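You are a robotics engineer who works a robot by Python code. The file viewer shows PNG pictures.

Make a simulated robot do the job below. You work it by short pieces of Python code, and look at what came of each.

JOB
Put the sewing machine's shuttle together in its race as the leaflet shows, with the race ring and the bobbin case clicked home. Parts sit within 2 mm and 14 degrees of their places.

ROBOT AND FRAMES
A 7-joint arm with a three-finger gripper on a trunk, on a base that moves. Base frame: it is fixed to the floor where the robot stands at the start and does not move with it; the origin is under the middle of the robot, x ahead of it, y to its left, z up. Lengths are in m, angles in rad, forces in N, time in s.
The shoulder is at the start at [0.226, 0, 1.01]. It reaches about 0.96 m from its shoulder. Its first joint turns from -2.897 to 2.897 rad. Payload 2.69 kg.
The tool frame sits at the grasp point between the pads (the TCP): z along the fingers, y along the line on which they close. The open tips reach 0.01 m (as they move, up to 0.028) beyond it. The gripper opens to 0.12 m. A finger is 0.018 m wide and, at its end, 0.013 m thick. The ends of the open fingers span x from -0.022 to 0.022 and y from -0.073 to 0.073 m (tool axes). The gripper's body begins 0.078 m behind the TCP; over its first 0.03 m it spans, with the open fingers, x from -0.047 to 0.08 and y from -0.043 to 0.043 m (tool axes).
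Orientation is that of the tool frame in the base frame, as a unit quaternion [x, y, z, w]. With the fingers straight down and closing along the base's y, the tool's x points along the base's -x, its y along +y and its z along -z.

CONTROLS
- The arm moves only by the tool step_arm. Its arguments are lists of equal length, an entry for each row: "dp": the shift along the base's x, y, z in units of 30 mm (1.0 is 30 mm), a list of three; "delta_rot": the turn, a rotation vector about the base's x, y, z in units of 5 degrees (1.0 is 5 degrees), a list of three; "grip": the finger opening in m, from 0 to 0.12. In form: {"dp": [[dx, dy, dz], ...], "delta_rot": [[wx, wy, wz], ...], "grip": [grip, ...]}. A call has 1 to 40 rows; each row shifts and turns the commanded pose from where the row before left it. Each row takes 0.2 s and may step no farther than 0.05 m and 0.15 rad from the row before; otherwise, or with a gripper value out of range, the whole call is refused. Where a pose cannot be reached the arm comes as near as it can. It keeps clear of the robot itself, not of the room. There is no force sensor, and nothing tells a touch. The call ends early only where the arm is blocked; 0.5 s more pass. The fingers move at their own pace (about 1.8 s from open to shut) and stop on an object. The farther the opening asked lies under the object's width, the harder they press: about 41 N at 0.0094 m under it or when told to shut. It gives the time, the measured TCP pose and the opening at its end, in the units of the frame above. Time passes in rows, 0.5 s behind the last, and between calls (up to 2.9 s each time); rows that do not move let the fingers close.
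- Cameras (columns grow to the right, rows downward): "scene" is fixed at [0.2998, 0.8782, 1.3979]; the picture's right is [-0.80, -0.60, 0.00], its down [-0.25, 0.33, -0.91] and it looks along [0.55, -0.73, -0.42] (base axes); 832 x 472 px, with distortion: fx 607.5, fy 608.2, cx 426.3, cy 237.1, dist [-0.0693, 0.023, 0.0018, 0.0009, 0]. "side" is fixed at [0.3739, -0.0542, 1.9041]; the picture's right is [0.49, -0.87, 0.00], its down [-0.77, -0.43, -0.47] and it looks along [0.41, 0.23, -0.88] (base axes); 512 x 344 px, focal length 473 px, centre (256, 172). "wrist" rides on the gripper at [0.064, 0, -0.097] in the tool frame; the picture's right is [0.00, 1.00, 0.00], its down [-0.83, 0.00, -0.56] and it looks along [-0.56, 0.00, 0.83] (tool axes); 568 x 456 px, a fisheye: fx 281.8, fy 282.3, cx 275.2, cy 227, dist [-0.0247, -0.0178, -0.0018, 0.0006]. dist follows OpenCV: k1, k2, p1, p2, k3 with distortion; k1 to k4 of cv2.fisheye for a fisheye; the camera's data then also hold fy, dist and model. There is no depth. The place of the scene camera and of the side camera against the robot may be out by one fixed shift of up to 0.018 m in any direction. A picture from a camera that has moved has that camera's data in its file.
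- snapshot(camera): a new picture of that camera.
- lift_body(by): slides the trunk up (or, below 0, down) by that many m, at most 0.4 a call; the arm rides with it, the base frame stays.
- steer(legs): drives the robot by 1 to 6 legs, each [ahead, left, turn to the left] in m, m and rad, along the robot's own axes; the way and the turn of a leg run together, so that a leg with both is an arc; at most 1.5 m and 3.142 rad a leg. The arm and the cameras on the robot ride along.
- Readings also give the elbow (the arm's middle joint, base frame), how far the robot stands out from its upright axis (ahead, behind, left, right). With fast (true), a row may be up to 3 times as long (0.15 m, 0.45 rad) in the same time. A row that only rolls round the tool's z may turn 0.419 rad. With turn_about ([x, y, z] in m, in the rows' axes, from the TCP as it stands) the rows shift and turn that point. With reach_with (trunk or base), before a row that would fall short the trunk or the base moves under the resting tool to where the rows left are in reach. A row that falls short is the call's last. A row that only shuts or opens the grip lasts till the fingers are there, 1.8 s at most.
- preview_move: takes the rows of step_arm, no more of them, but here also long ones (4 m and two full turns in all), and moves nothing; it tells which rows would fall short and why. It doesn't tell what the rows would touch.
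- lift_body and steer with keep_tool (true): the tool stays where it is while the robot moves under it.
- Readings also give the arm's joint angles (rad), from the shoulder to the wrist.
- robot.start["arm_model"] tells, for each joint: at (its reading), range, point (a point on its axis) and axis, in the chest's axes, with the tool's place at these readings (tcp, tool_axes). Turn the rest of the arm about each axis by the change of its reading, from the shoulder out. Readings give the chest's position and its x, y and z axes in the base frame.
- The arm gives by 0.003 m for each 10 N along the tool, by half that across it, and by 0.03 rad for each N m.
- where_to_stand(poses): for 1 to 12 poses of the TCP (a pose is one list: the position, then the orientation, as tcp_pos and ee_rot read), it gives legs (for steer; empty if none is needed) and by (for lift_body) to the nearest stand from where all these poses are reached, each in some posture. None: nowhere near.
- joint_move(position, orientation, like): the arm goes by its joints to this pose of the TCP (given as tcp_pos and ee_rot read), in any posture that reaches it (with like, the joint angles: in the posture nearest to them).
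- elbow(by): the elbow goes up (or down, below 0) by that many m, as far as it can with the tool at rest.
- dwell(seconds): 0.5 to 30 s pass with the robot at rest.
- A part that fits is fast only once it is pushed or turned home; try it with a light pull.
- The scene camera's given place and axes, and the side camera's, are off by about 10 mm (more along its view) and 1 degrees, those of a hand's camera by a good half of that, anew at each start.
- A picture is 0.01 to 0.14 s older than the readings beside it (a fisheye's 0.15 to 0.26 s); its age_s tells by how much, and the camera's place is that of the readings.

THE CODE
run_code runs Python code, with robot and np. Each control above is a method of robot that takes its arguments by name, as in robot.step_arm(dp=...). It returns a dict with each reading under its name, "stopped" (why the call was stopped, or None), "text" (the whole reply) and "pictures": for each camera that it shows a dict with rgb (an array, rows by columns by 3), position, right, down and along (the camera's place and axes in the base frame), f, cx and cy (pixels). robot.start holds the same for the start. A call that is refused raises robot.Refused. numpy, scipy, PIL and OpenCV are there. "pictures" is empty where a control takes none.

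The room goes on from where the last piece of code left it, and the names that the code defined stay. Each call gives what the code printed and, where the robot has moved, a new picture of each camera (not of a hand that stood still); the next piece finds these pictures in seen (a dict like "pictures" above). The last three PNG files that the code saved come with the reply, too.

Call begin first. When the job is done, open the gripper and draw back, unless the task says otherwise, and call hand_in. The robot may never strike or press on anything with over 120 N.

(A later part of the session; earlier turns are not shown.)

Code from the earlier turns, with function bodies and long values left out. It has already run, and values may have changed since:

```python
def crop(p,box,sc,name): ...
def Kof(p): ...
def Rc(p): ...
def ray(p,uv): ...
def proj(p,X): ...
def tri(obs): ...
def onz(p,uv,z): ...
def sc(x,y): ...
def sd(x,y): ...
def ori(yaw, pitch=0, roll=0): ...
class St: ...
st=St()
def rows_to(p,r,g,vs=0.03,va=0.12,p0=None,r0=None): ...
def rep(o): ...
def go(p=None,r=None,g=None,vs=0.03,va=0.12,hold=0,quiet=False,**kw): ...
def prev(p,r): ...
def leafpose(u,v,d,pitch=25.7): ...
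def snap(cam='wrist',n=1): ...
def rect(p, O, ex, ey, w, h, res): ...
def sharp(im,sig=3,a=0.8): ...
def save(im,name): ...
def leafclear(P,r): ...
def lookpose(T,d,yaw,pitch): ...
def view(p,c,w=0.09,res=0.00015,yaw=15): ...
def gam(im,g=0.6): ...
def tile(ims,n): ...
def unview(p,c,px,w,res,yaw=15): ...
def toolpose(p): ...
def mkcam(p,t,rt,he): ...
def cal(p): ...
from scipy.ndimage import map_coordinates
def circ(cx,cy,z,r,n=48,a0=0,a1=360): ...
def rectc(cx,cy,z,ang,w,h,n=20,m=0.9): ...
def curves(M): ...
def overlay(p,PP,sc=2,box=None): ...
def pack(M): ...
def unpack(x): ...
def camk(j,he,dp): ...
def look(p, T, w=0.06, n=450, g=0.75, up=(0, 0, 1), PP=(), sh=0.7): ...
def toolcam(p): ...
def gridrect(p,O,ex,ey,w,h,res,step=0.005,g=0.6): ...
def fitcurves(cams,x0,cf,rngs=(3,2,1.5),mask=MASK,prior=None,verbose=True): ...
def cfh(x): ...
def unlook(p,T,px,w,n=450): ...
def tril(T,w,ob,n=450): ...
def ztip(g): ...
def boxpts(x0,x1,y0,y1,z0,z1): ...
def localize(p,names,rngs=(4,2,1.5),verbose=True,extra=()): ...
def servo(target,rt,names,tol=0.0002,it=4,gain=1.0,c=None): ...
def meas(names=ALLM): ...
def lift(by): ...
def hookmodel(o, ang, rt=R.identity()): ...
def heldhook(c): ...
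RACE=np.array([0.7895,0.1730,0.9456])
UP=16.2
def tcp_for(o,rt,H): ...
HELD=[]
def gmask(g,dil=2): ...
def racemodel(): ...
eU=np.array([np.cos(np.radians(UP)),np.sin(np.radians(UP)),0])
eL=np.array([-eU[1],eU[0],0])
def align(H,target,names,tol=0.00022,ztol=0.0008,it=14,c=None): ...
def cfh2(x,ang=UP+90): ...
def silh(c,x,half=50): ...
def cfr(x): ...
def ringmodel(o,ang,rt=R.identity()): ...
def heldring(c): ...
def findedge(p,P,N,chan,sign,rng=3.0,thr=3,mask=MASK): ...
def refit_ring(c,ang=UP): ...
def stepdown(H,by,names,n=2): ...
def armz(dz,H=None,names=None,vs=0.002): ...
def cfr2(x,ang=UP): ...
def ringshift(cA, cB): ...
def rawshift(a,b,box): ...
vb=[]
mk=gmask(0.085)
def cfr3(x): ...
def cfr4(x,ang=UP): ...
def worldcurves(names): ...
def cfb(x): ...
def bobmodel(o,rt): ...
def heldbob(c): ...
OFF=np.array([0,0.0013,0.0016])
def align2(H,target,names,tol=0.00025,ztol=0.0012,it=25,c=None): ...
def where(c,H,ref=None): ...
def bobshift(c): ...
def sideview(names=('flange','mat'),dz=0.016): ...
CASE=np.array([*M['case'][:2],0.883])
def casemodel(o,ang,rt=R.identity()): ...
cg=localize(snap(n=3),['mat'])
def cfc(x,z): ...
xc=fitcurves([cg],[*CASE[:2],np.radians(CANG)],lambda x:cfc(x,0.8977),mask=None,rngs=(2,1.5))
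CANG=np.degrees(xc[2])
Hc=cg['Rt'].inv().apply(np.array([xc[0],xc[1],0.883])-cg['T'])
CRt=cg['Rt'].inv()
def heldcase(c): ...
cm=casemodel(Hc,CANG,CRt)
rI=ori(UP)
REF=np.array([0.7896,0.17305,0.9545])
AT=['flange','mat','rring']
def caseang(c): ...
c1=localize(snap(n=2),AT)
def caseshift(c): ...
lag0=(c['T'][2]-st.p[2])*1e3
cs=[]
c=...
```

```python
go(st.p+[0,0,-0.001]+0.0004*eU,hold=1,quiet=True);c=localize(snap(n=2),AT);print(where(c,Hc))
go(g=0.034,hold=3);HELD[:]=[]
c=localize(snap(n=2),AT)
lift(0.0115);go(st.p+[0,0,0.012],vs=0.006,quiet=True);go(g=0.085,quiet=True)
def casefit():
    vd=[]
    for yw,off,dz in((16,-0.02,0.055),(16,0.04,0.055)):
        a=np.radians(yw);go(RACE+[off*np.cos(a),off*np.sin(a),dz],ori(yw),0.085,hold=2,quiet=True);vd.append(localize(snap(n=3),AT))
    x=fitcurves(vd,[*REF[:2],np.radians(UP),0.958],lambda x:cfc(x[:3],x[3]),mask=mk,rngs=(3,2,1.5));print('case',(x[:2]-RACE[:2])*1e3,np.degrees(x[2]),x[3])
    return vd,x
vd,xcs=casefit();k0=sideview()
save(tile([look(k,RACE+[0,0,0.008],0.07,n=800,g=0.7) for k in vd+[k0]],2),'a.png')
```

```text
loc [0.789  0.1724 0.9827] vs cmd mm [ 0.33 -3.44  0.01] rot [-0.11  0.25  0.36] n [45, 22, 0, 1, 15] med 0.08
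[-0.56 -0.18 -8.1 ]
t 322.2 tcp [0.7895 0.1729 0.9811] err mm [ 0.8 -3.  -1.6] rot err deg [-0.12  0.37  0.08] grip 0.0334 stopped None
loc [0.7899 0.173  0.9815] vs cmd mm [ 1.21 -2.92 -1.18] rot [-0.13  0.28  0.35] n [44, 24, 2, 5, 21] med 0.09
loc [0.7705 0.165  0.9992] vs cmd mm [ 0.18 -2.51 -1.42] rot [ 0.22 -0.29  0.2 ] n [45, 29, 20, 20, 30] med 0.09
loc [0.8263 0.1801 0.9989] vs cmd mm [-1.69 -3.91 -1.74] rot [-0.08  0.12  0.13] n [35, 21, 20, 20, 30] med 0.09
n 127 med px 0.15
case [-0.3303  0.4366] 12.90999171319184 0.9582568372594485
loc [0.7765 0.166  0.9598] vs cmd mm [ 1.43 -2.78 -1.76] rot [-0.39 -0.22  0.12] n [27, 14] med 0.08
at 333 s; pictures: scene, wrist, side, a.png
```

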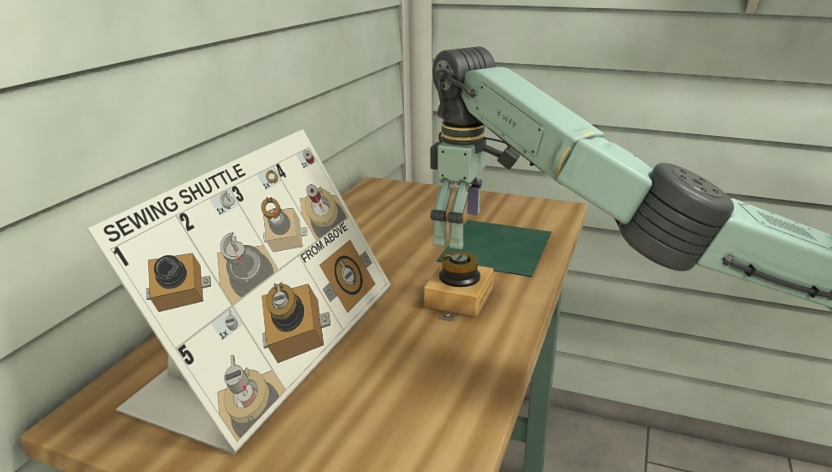

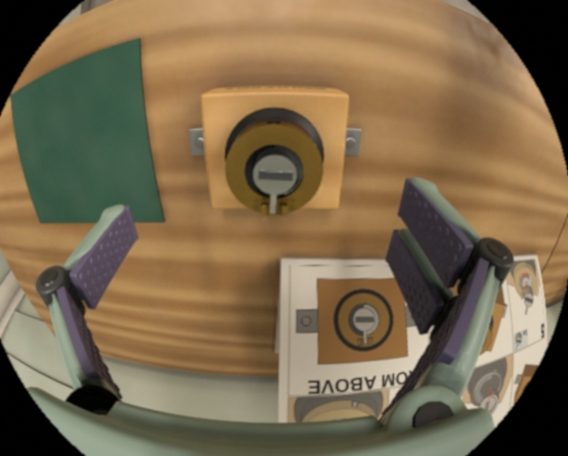

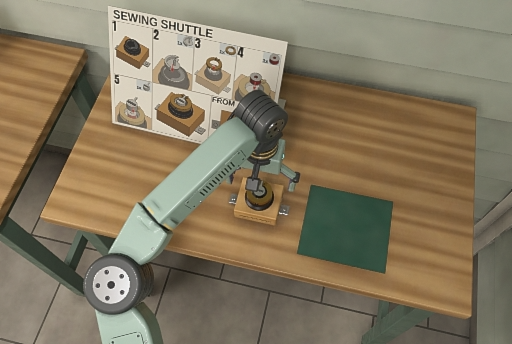

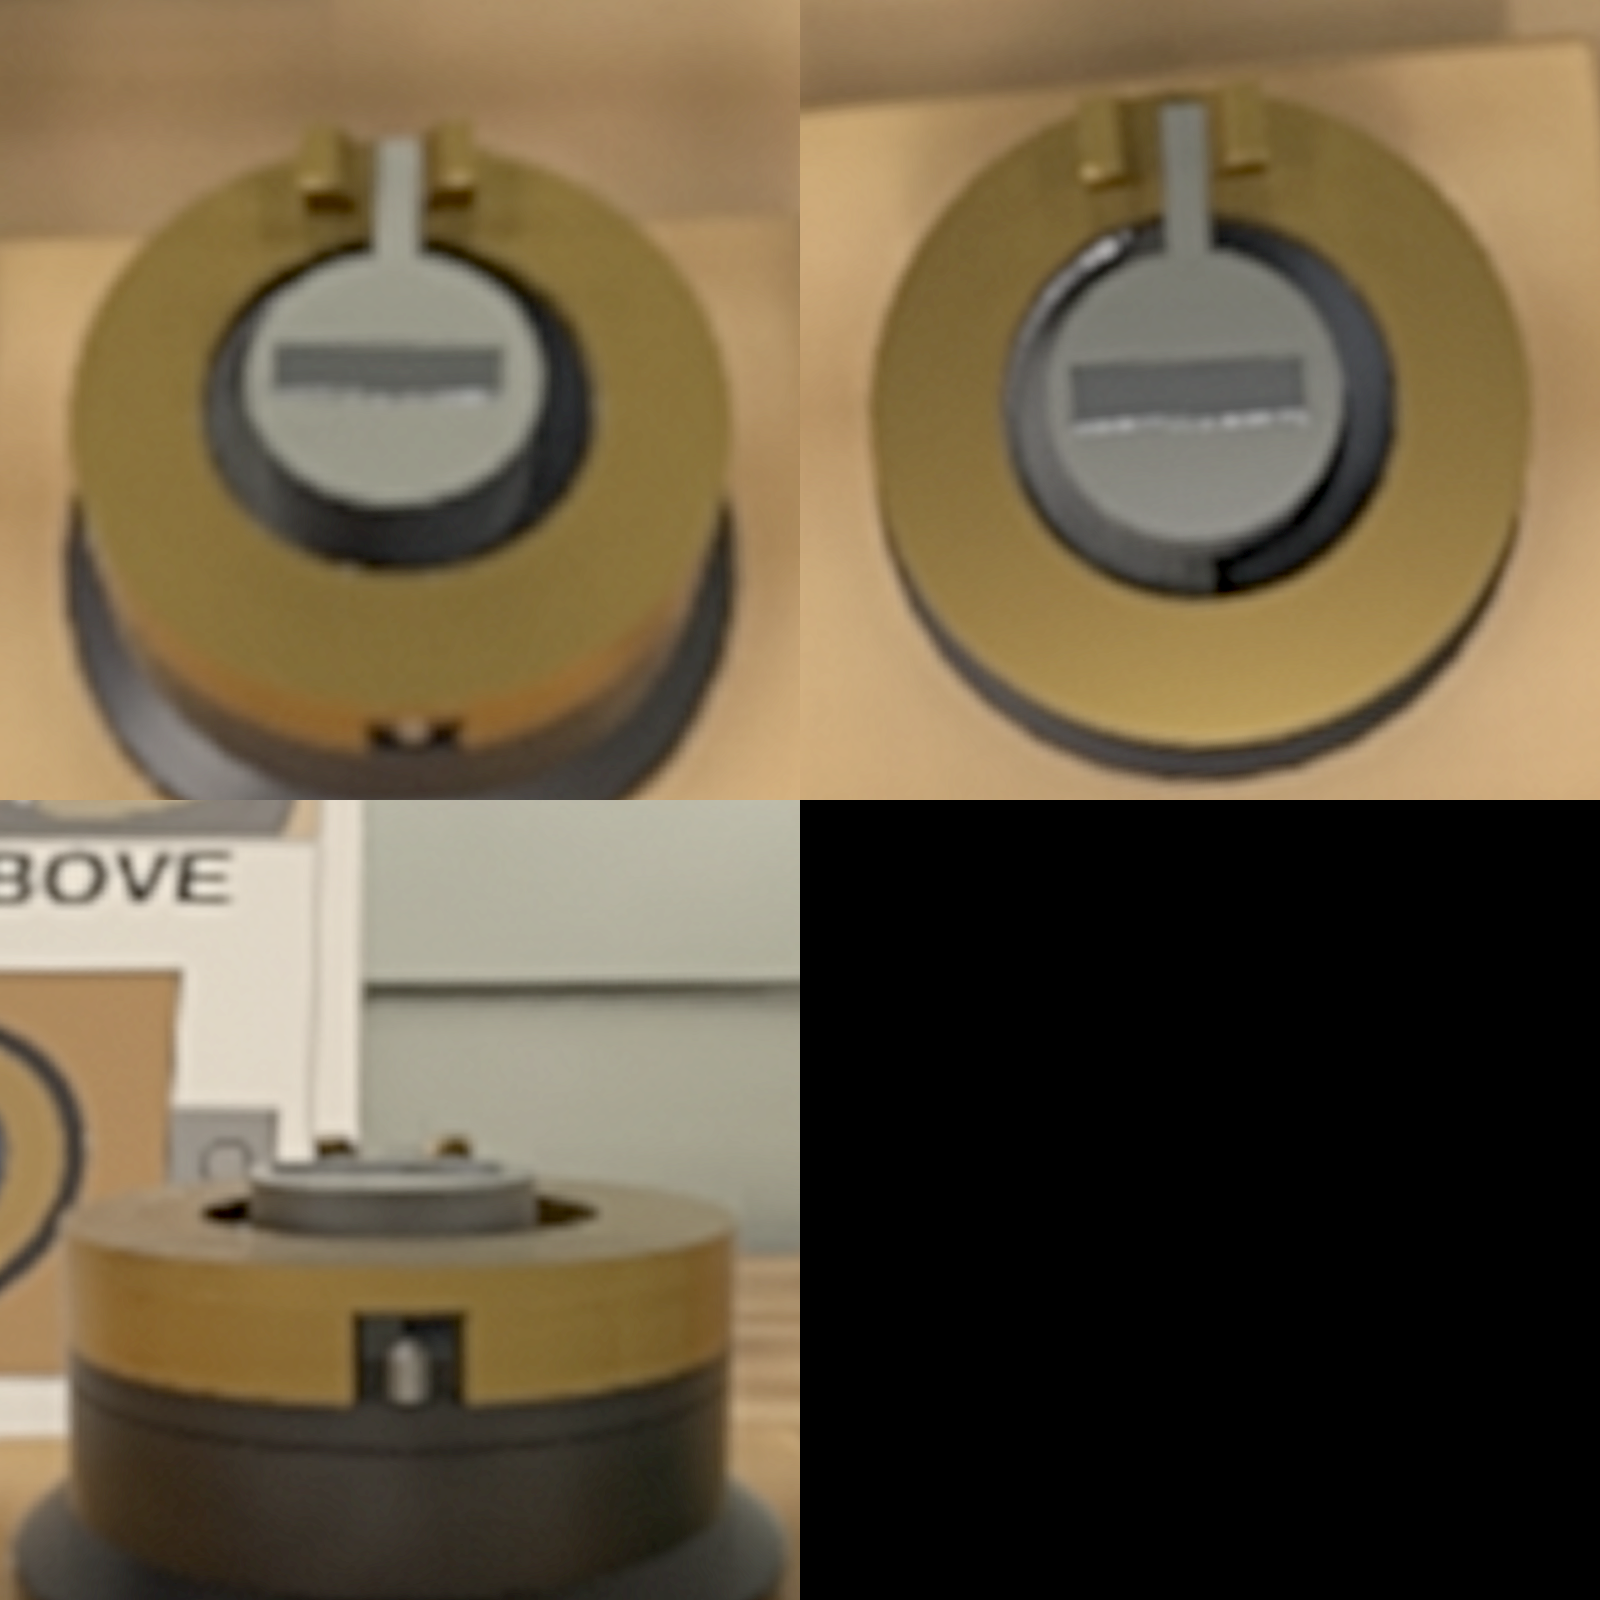

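```python
rP=ori(UP+38);Ht=np.array([0,0,ztip(0.003)]);REF=np.array([0.7895,0.1731,0.9572])
OFF=np.array([0,0.0028,0.0015])
go(g=0.003,hold=1,quiet=True);go(tcp_for(REF+[0,0,0.012],rP,Ht)+OFF,rP,vs=0.015,hold=2)
c=align2(Ht,REF+[0,0,0.003],AT,tol=0.0006,it=6)
Z0=st.p.copy();cs=[]
for dz in(-2,-4,-6,-8.5,-12,-12,-7,-3,0):
    c=armz(dz,Ht);cs.append(c)
save(tile([look(cs[i],REF,0.075,n=600,g=0.6) for i in(0,4,8)],3),'b.png')
go(st.p+[0,0,0.02],vs=0.008,quiet=True)
vd,xcs2=casefit()
save(tile([look(k,RACE+[0,0,0.008],0.07,n=800,g=0.7) for k in vd],2),'a.png')
```

```text
t 336.7 tcp [0.7898 0.1729 0.9963] err mm [ 0.3 -3.  -0.4] rot err deg [ 0.   0.  -0.2] grip 0.002 stopped None
[-0.68  0.28 -8.63] [-0.5  -0.51 -0.61] [-0.68  0.04  0.07] [ 0.31  0.57 -0.26] [-0.06  0.41 -0.04] 
cmd -2 part [ 0.09 -0.38  0.77] lag -1.55 tilt [-0.34  0.02  0.09] [1.909, 1.454, 1.248, 1.281, 1.782] 1.0108
cmd -4 part [ 0.01 -0.51 -0.46] lag -0.78 tilt [-0.28  0.01  0.1 ] [1.908, 1.456, 1.251, 1.283, 1.778] 1.0108
cmd -6 part [-0.22 -0.63 -0.88] lag 0.8 tilt [-0.27  0.01  0.15] [1.908, 1.456, 1.253, 1.283, 1.778] 1.0109
cmd -8.5 part [-0.58 -0.14 -1.52] lag 2.67 tilt [-0.26 -0.13  0.16] [1.906, 1.456, 1.258, 1.285, 1.775] 1.0108
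cmd -12 part [-0.6  -0.13 -1.67] lag 6.01 tilt [-0.26 -0.27  0.17] [1.904, 1.456, 1.258, 1.286, 1.773] 1.0118
cmd -12 part [-0.61 -0.15 -1.62] lag 6.06 tilt [-0.21 -0.24  0.18] [1.904, 1.456, 1.258, 1.286, 1.773] 1.0117
cmd -7 part [-0.53 -0.12 -1.5 ] lag 1.18 tilt [-0.29 -0.    0.15] [1.906, 1.456, 1.253, 1.283, 1.778] 1.0102
cmd -3 part [-0.63 -0.06 -0.27] lag -1.59 tilt [-0.31 -0.03  0.09] [1.908, 1.454, 1.253, 1.281, 1.78] 1.0101
cmd 0 part [-0.56  0.13  2.75] lag -1.57 tilt [-0.35 -0.03  0.11] [1.913, 1.452, 1.248, 1.279, 1.785] 1.0101
loc [0.7716 0.164  0.9995] vs cmd mm [ 1.37 -3.48 -1.08] rot [-0.19 -0.06  0.03] n [45, 29, 20, 20, 30] med 0.08
loc [0.828  0.1797 0.9999] vs cmd mm [ 0.03 -4.34 -0.7 ] rot [-0.32  0.04  0.07] n [34, 20, 20, 20, 30] med 0.1
n 128 med px 0.17
case [-0.2525  0.1375] 13.632862918032812 0.9585211253861571
at 351 s; pictures: scene, wrist, side, b.png, a.png
```

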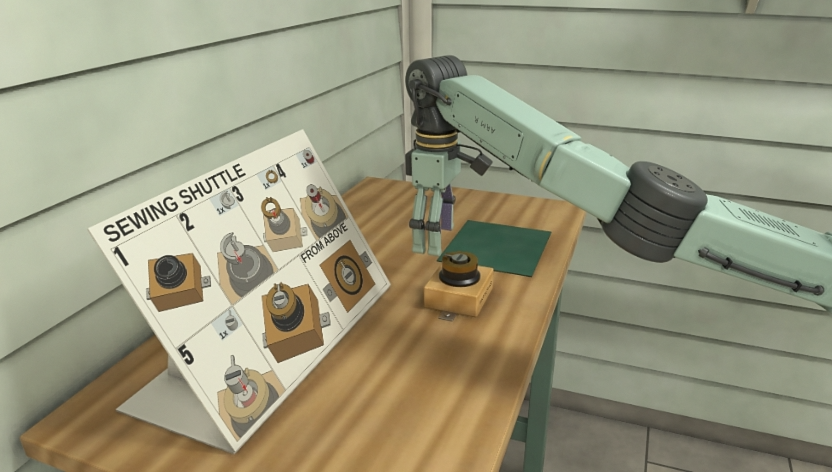

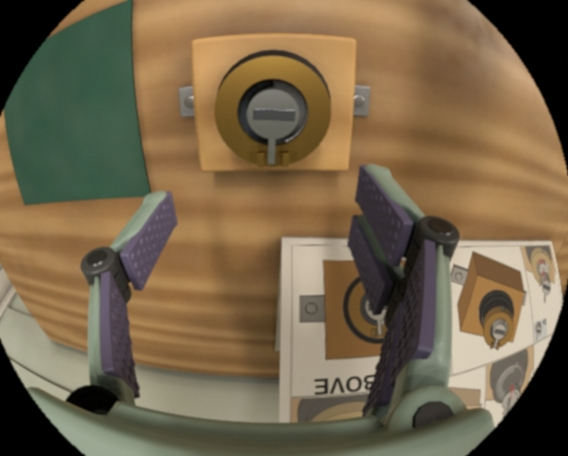

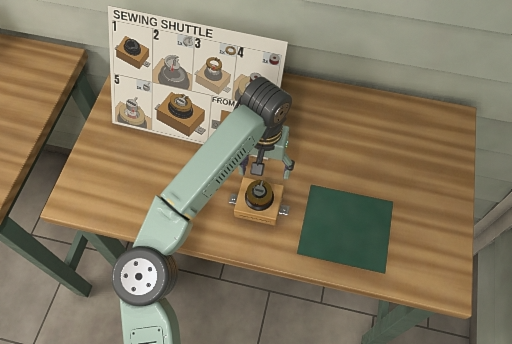

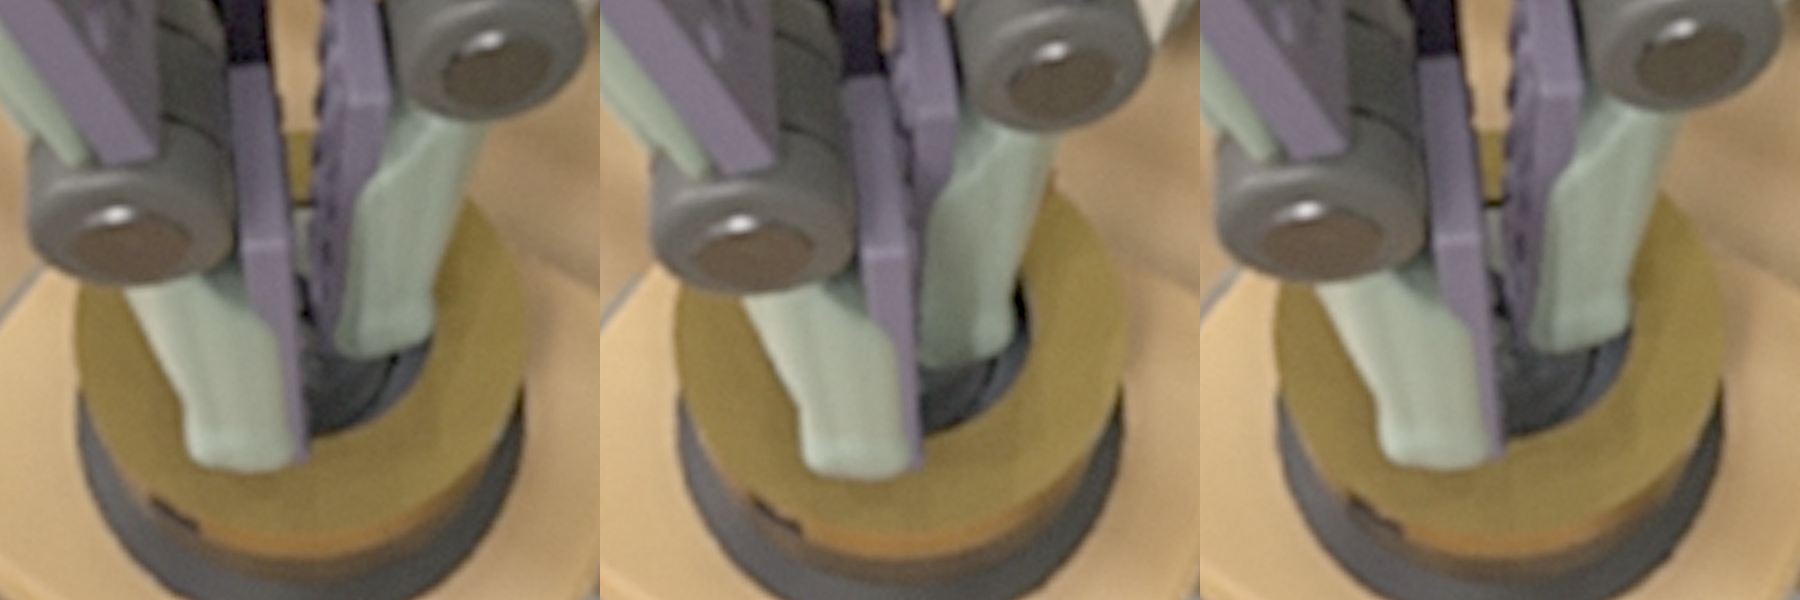

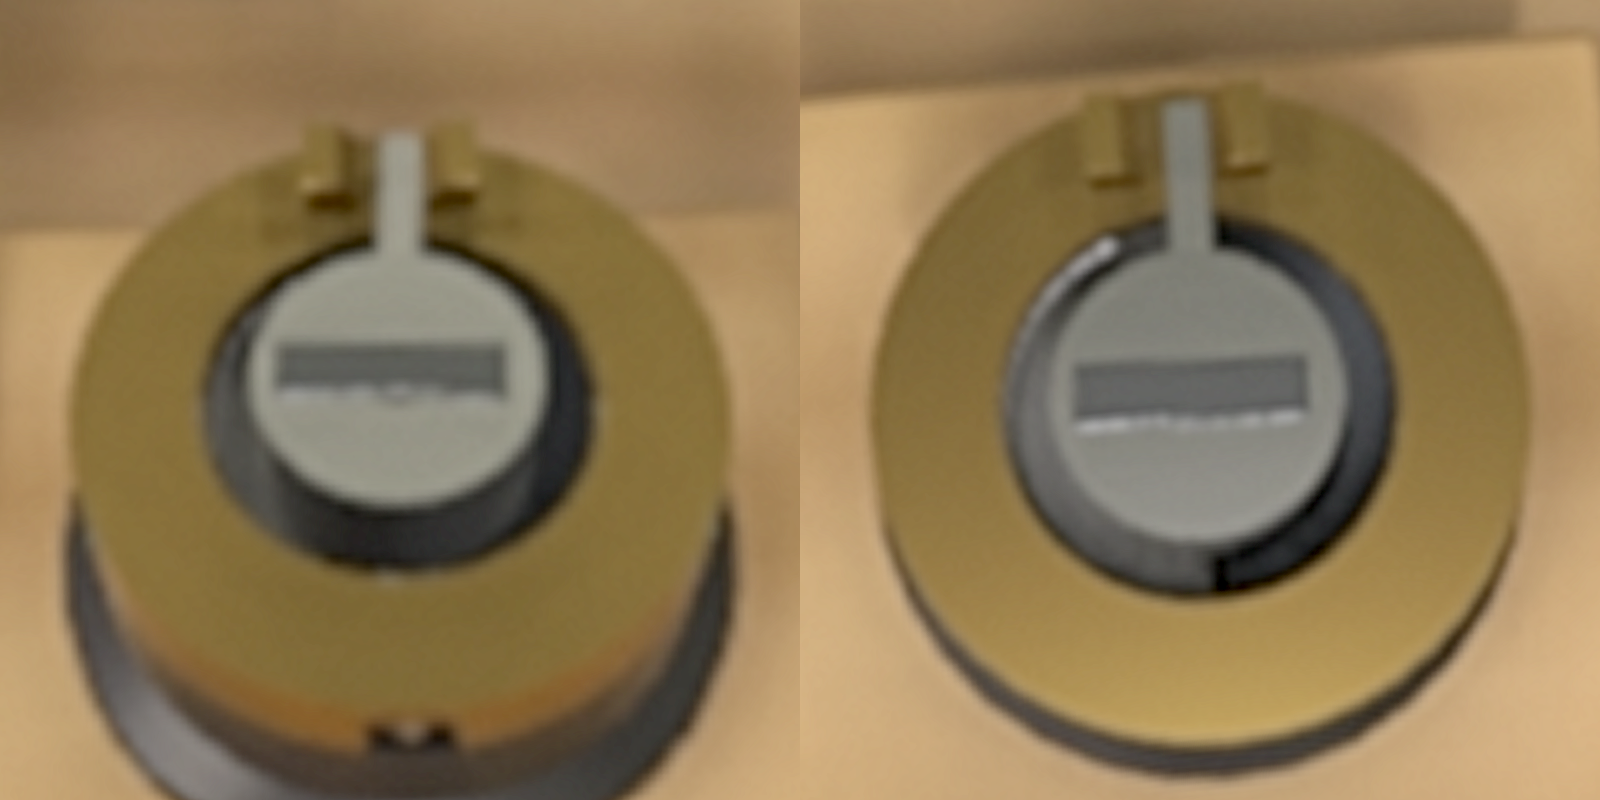

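```python
rP=ori(UP+4);Ht=np.array([0,0.0003,ztip(0.024)]);REF=np.array([0.7894,0.1731,RACE[2]+0.0082])
go(g=0.034,hold=1,quiet=True);go(tcp_for(REF+[0,0,0.012],rP,Ht)+OFF,rP,vs=0.015,hold=2)
c=align2(Ht,REF+[0,0,0.003],AT,tol=0.0006,it=3)
c=align2(Ht,REF,AT,tol=0.00035,ztol=0.00045,it=14,c=c)
cA=localize(snap(n=2),AT)
go(g=0.029,hold=1,quiet=True);go(g=0.0205,hold=4);cB=localize(snap(n=2),AT)
BX=dict(block=(170,85,365,118),ringnear=(235,120,295,150),case=(246,190,282,222))
print({k:rawshift(cA,cB,b) for k,b in BX.items()})
save(tile([look(k,REF,0.07,n=700) for k in(cA,cB)],2),'a.png')
```

```text
t 353.7 tcp [0.792  0.1718 0.9947] err mm [ 2.5 -3.8 -0.4] rot err deg [-0.11 -0.02 -0.03] grip 0.0343 stopped None
[ -0.55   1.5  -10.6 ] [-0.88 -0.98  0.78] [ 0.1  -0.43 -0.42] 
[ 0.1  -0.43 -3.42] [-0.42  0.41 -0.09] [-0.34  0.44 -0.34] [-0.34  0.52  0.48] [-0.   -0.54  0.46] [ 0.07 -0.48 -0.57] [ 0.03 -0.46  0.47] [ 0.01 -0.44  0.43] [-0.01 -0.48  0.46] [ 0.02 -0.46  0.45] [0.6  0.88 0.37] [-0.35  0.49  0.44] [-0.34  0.37 -0.17] [ 0.01 -0.48  0.44] [ 0.08 -0.41 -0.63] 
loc [0.7894 0.1733 0.9822] vs cmd mm [ 1.35 -2.57 -0.76] rot [-0.19  0.16  0.41] n [39, 25, 4, 3, 22] med 0.09
t 367.5 tcp [0.7882 0.1739 0.9849] err mm [ 0.2 -1.9  2. ] rot err deg [-0.17  0.08  0.2 ] grip 0.0206 stopped None
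loc [0.7893 0.1724 0.9839] vs cmd mm [ 1.31 -3.41  1.  ] rot [-0.17  0.05  0.39] n [40, 26, 0, 0, 15] med 0.08
{'block': array([ 1.43, -0.21], dtype=float32), 'ringnear': array([ 1.69, -0.35], dtype=float32), 'case': array([ 6.71, -1.28], dtype=float32)}
at 368 s; pictures: scene, wrist, side, a.png
```

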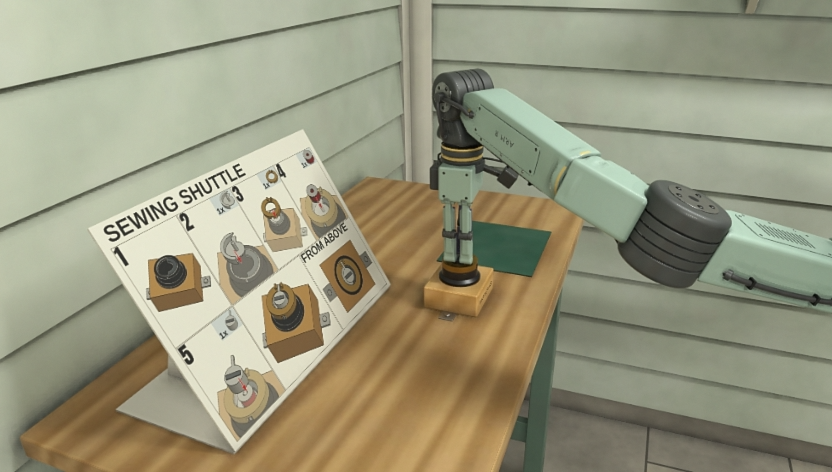

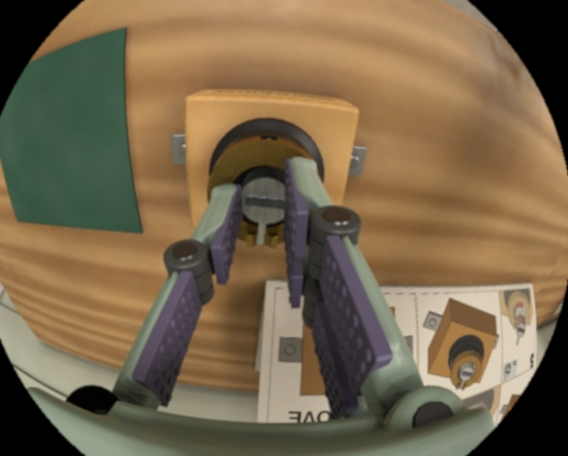

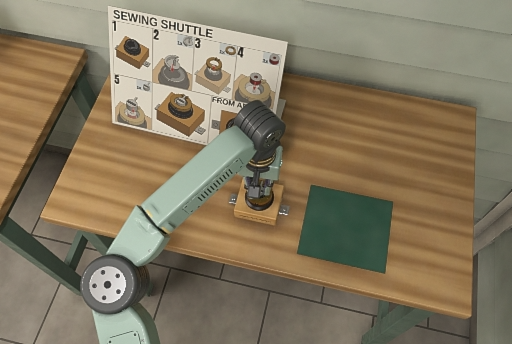

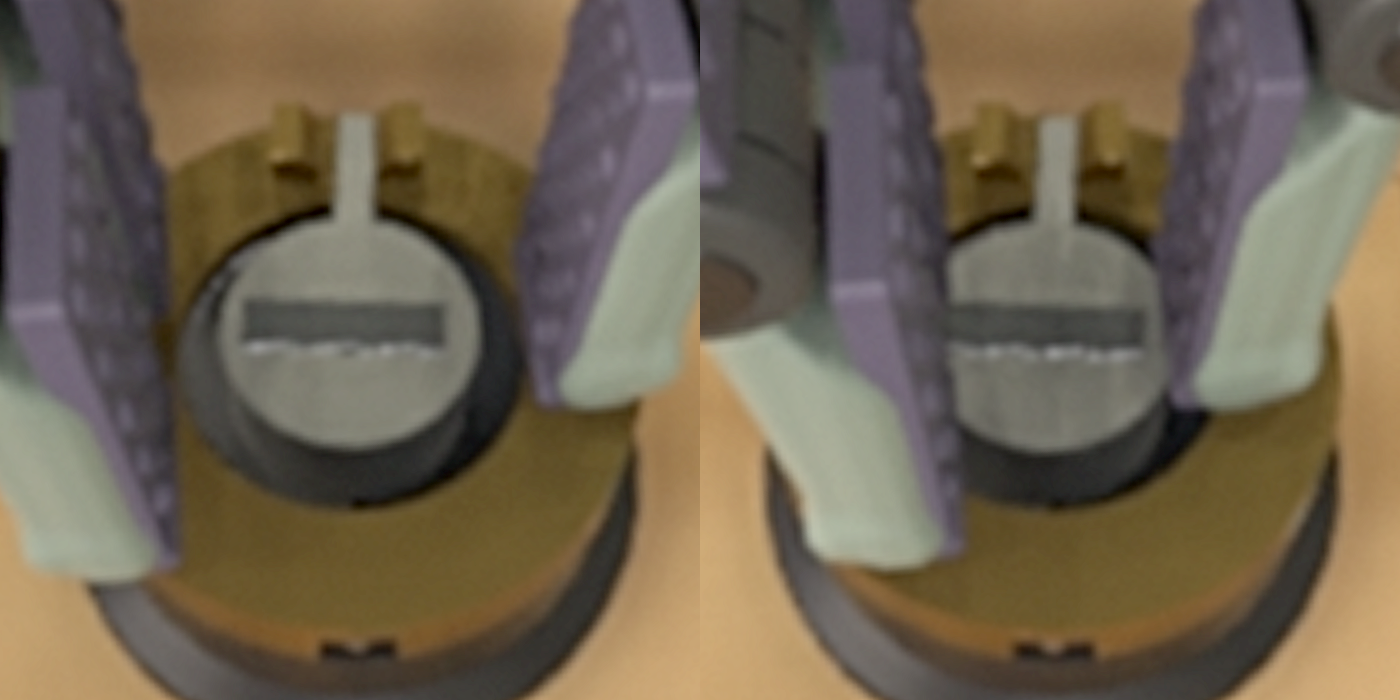

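```python
go(g=0.029,hold=2,quiet=True);c=localize(snap(n=2),AT);print(where(c,Ht))
Z0=st.p.copy()
for dz in(-1,-1.8):
    c=armz(dz,Ht)
cA=localize(snap(n=2),AT);print(where(cA,Ht))
go(g=0.0222,hold=4);cB=localize(snap(n=2),AT);print(where(cB,Ht))
save(tile([look(k,REF,0.07,n=700) for k in(cA,cB)],2),'a.png')
```

```text
loc [0.7893 0.1724 0.9819] vs cmd mm [ 1.32 -3.38 -1.08] rot [-0.17  0.1   0.4 ] n [39, 23, 2, 2, 17] med 0.09
[-0.27 -0.37  0.28]
cmd -1 part [-0.23 -0.52 -0.54] lag -0.9 tilt [-0.18  0.1   0.39] [1.869, 1.407, 1.255, 1.33, 1.812] 1.0101
cmd -1.8 part [-0.21 -0.42 -0.63] lag -0.18 tilt [-0.14  0.08  0.4 ] [1.869, 1.407, 1.255, 1.332, 1.812] 1.0102
loc [0.7894 0.1723 0.981 ] vs cmd mm [ 1.36 -3.5  -0.19] rot [-0.12  0.05  0.4 ] n [39, 23, 1, 2, 17] med 0.09
[-0.24 -0.47 -0.64]
t 371.5 tcp [0.7894 0.1722 0.9808] err mm [ 1.4 -3.6 -0.3] rot err deg [-0.05  0.1   0.2 ] grip 0.024 stopped None
loc [0.7892 0.1725 0.9807] vs cmd mm [ 1.16 -3.33 -0.42] rot [-0.11  0.05  0.4 ] n [38, 24, 0, 0, 15] med 0.07
[-0.38 -0.25 -0.87]
at 372 s; pictures: scene, wrist, side, a.png
```

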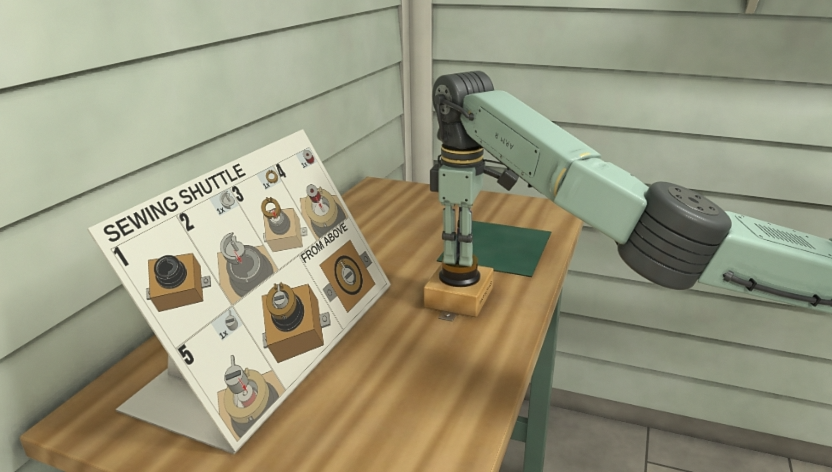

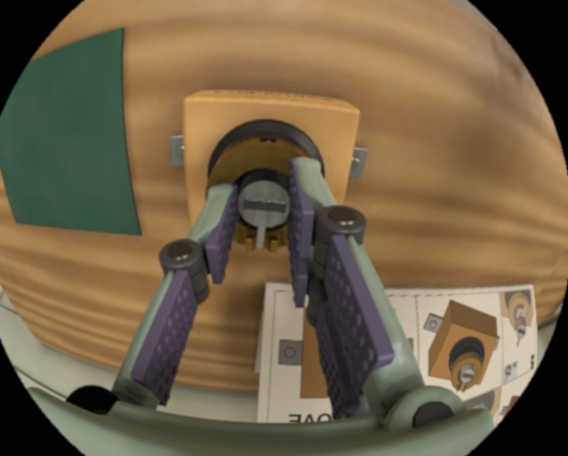

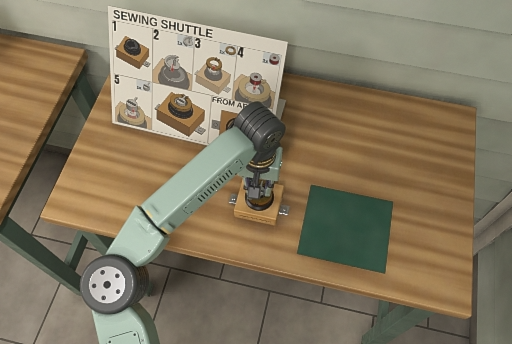

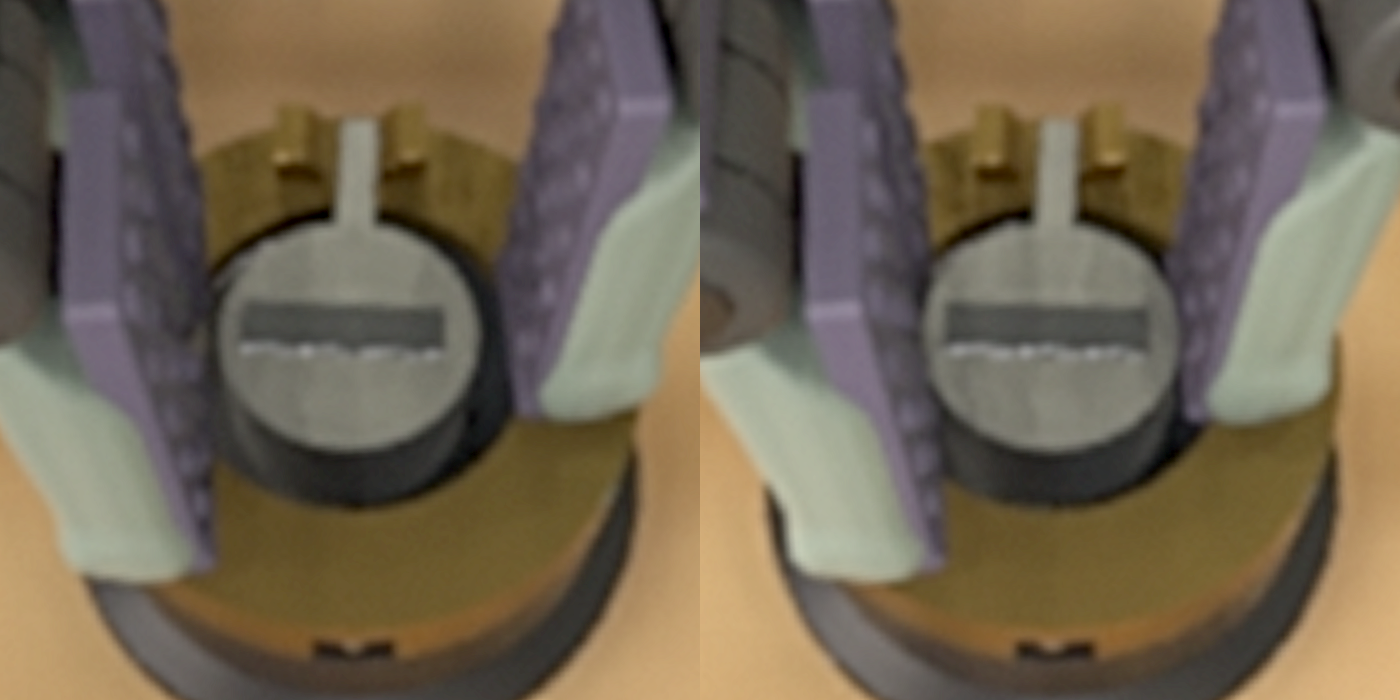

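```python
BX=dict(ringnear=(235,118,295,150),case=(250,196,280,216));cs=[cB]
for dz in(-0.8,0,0.7,1.4,2.1):
    c=armz(dz,Ht);cs.append(c);print('    grip',st.last['grip_width'],{k:rawshift(cB,c,b) for k,b in BX.items()})
    if where(c,Ht)[2]>1.6: break
save(tile([look(k,REF,0.06,n=600) for k in cs],3),'a.png')
```

```text
cmd -0.8 part [-0.4  -0.24 -0.89] lag -1.45 tilt [-0.14  0.06  0.38] [1.869, 1.407, 1.257, 1.33, 1.812] 1.0101
    grip 0.024 {'ringnear': array([0.01, 0.02], dtype=float32), 'case': array([0.  , 0.03], dtype=float32)}
cmd 0 part [-0.38 -0.32  0.  ] lag -1.35 tilt [-0.09  0.06  0.4 ] [1.869, 1.405, 1.255, 1.33, 1.813] 1.0101
    grip 0.0237 {'ringnear': array([ 0.12, -0.23], dtype=float32), 'case': array([ 0.64, -0.1 ], dtype=float32)}
cmd 0.7 part [-0.19 -0.24  0.4 ] lag -1.65 tilt [-0.15  0.08  0.38] [1.871, 1.405, 1.253, 1.33, 1.813] 1.0101
    grip 0.0237 {'ringnear': array([ 0.21, -0.8 ], dtype=float32), 'case': array([ 0.01, -1.32], dtype=float32)}
cmd 1.4 part [-0.13 -0.38  1.24] lag -1.51 tilt [-0.1   0.05  0.4 ] [1.873, 1.405, 1.251, 1.33, 1.815] 1.0102
    grip 0.0222 {'ringnear': array([ 0.5, -1.3], dtype=float32), 'case': array([-0.63, -2.61], dtype=float32)}
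cmd 2.1 part [-0.28 -0.29  2.38] lag -1.07 tilt [-0.1   0.06  0.4 ] [1.873, 1.405, 1.25, 1.328, 1.815] 1.0101
    grip 0.0222 {'ringnear': array([ 0.39, -1.44], dtype=float32), 'case': array([-2.02, -3.82], dtype=float32)}
at 375 s; pictures: scene, wrist, side, a.png
```

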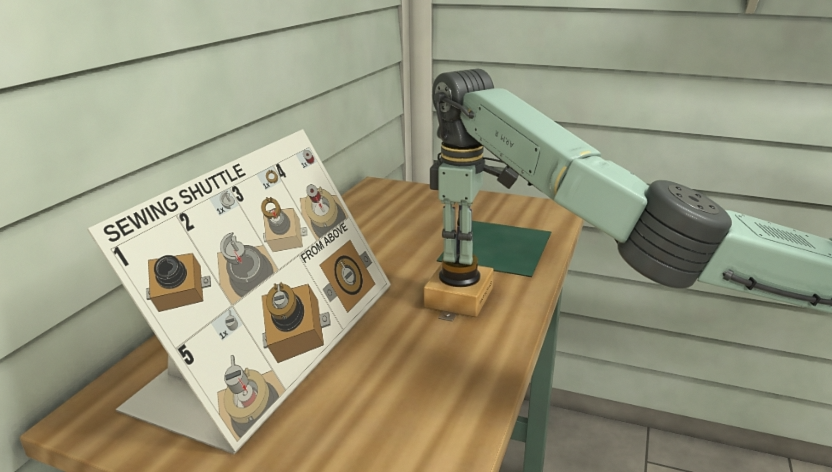

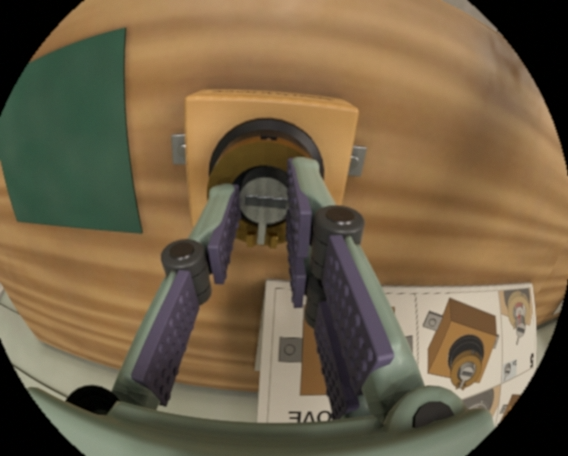

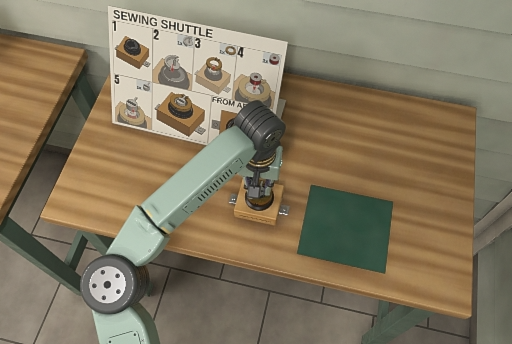

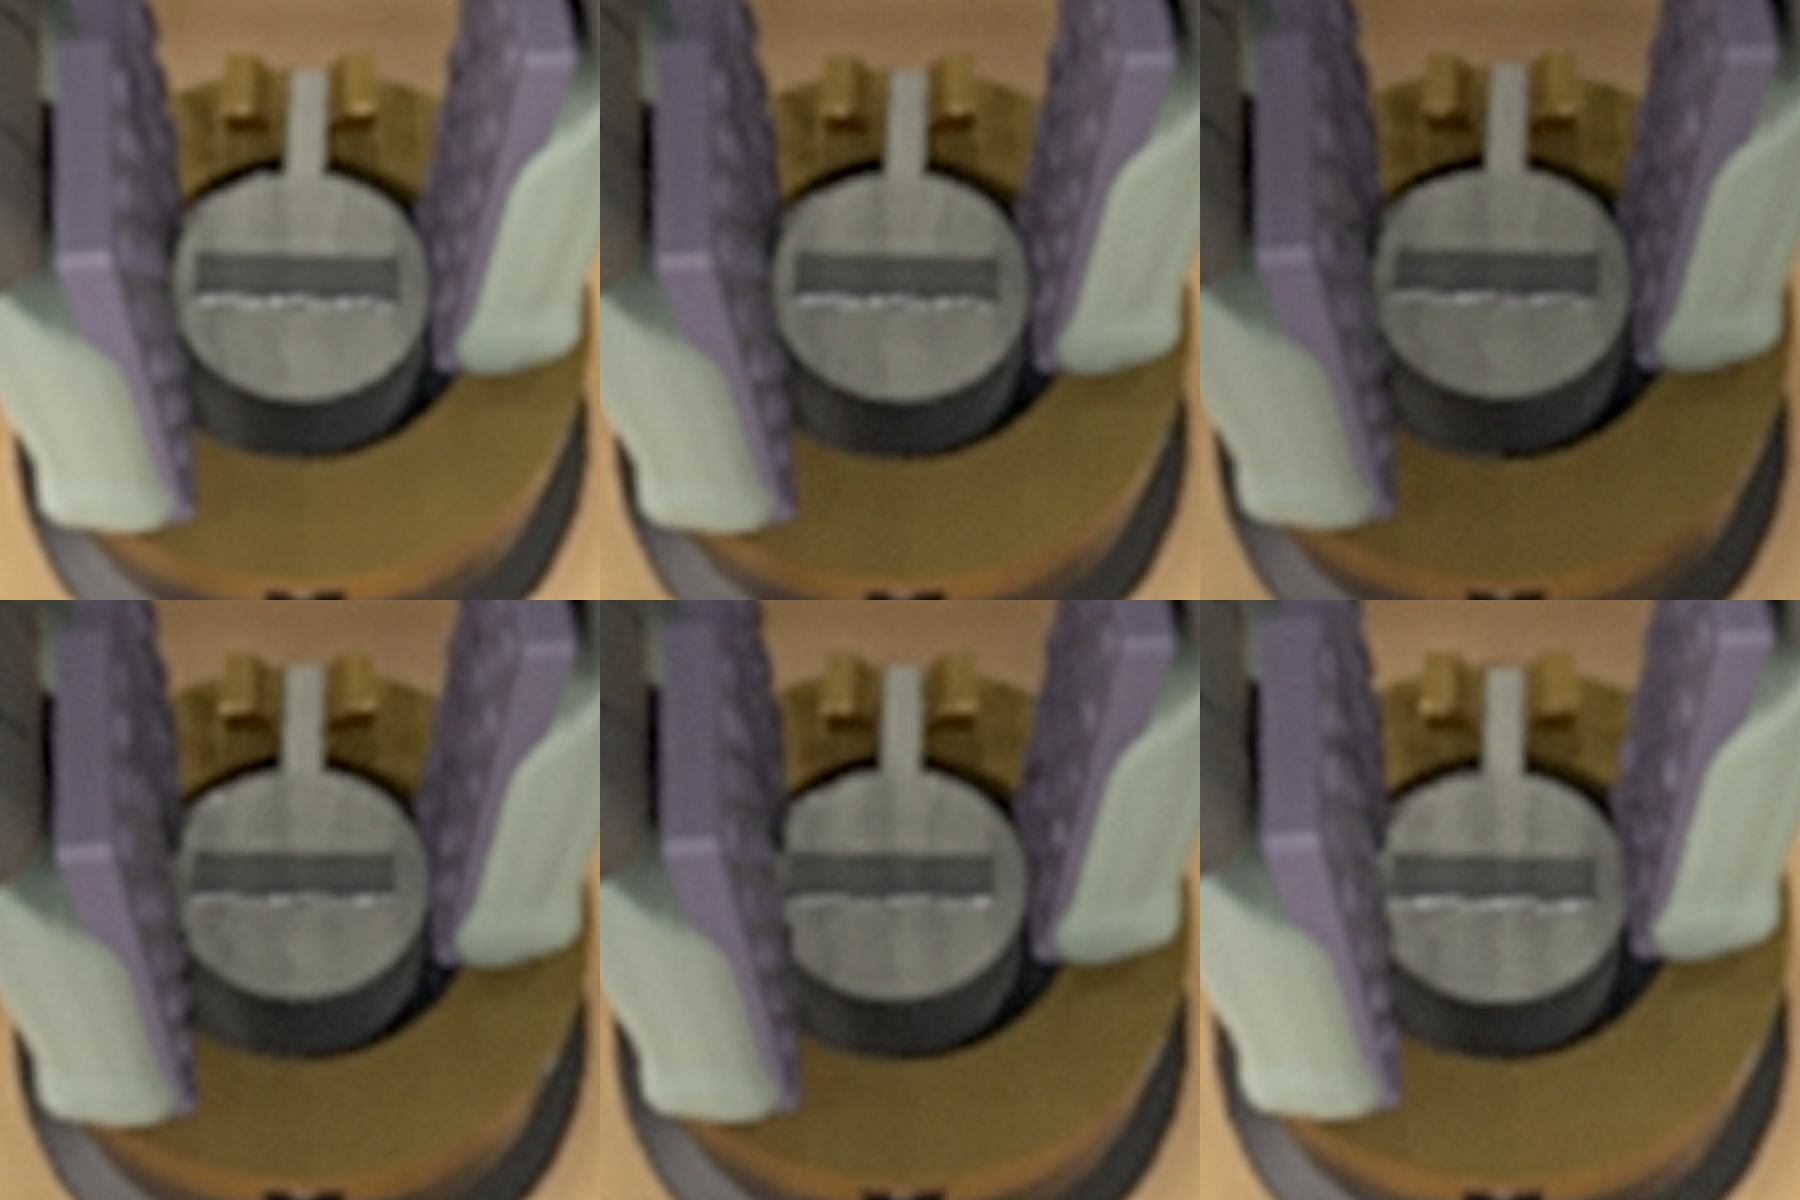

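```python
go(g=0.034,hold=1,quiet=True);go(st.p+[0,0,0.02],vs=0.008,quiet=True)
def topview():
    go(RACE+0.064*eU+[0,0,0.04]+OFF-0.006*eL,ori(UP),0.1,hold=2,quiet=True);return localize(snap(n=6),['flange','mat','rring'])
def polar(k,z,r0,r1,a0,a1,O=None):
    O=RACE if O is None else O
    a=np.radians(UP+np.linspace(a0,a1,int((a1-a0)*4)+1));r=np.linspace(r0,r1,8)
    X=np.stack([O[0]+r[:,None]*np.cos(a),O[1]+r[:,None]*np.sin(a),np.full((8,len(a)),z)],-1)
    uv=proj(k,X.reshape(-1,3));return np.degrees(a)-UP,map_coordinates(k['f32'].mean(2),[uv[:,1],uv[:,0]],order=3).reshape(8,-1).mean(0)
t1=topview()
def caseTop(k):
    x=fitcurves([k],[*RACE[:2],np.radians(UP-2)],lambda x:cfc(x,0.9583),mask=None,rngs=(3,2,1.5),verbose=False);d=np.r_[x[:2]-RACE[:2],0];return np.round([d@eU*1e3,d@eL*1e3,np.degrees(x[2])-UP],2)
print(caseTop(t1),caseTop(vd[1]))
def top(k,z=0.9425): return gam(sharp(rect(k,[RACE[0],RACE[1],z],-eL,eU,0.07,0.07,0.0001),6,0.6),0.55)
save(tile([top(vb[2]),top(vd[1]),top(t1)],3),'a.png')
```

```text
loc [0.8529 0.185  0.987 ] vs cmd mm [ 0.25 -2.87 -0.05] rot [ 0.03 -0.37  0.34] n [28, 0, 20, 16, 30] med 0.09
[-0.8   0.27 -1.46] [-0.21  0.18 -2.41]
at 378 s; pictures: scene, wrist, side
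```

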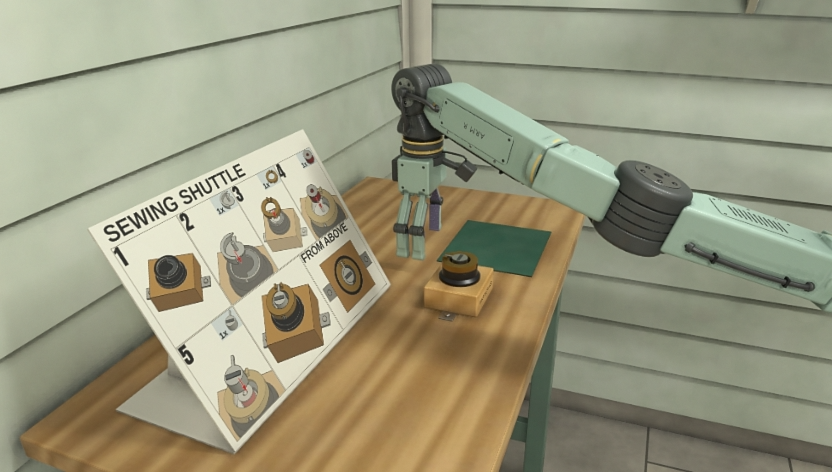

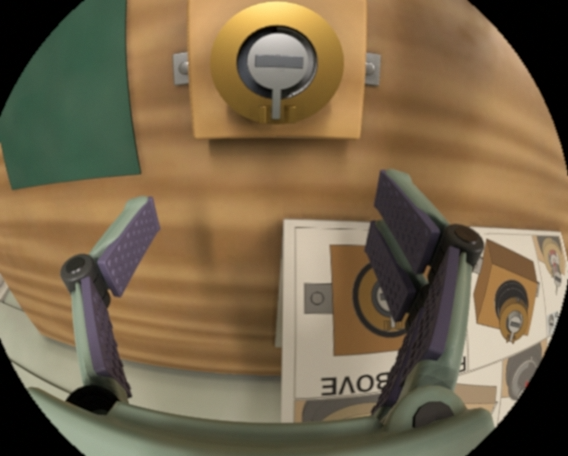

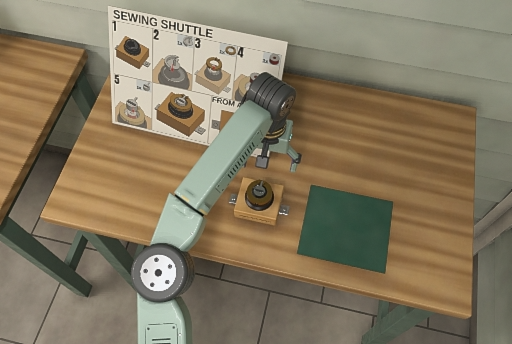

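```python
save(tile([top(vb[2]),top(vd[1]),top(t1)],3),'top1.png')
import os;print(os.listdir('.')[:20])
```

```text
['now.json', '.link', '.new', 'a.png', '.mark', 'c.png', '.shown', 'top1.png', 'printed.txt', 'pics', 'b.png']
at 378 s; pictures: none, as the robot has not moved
```

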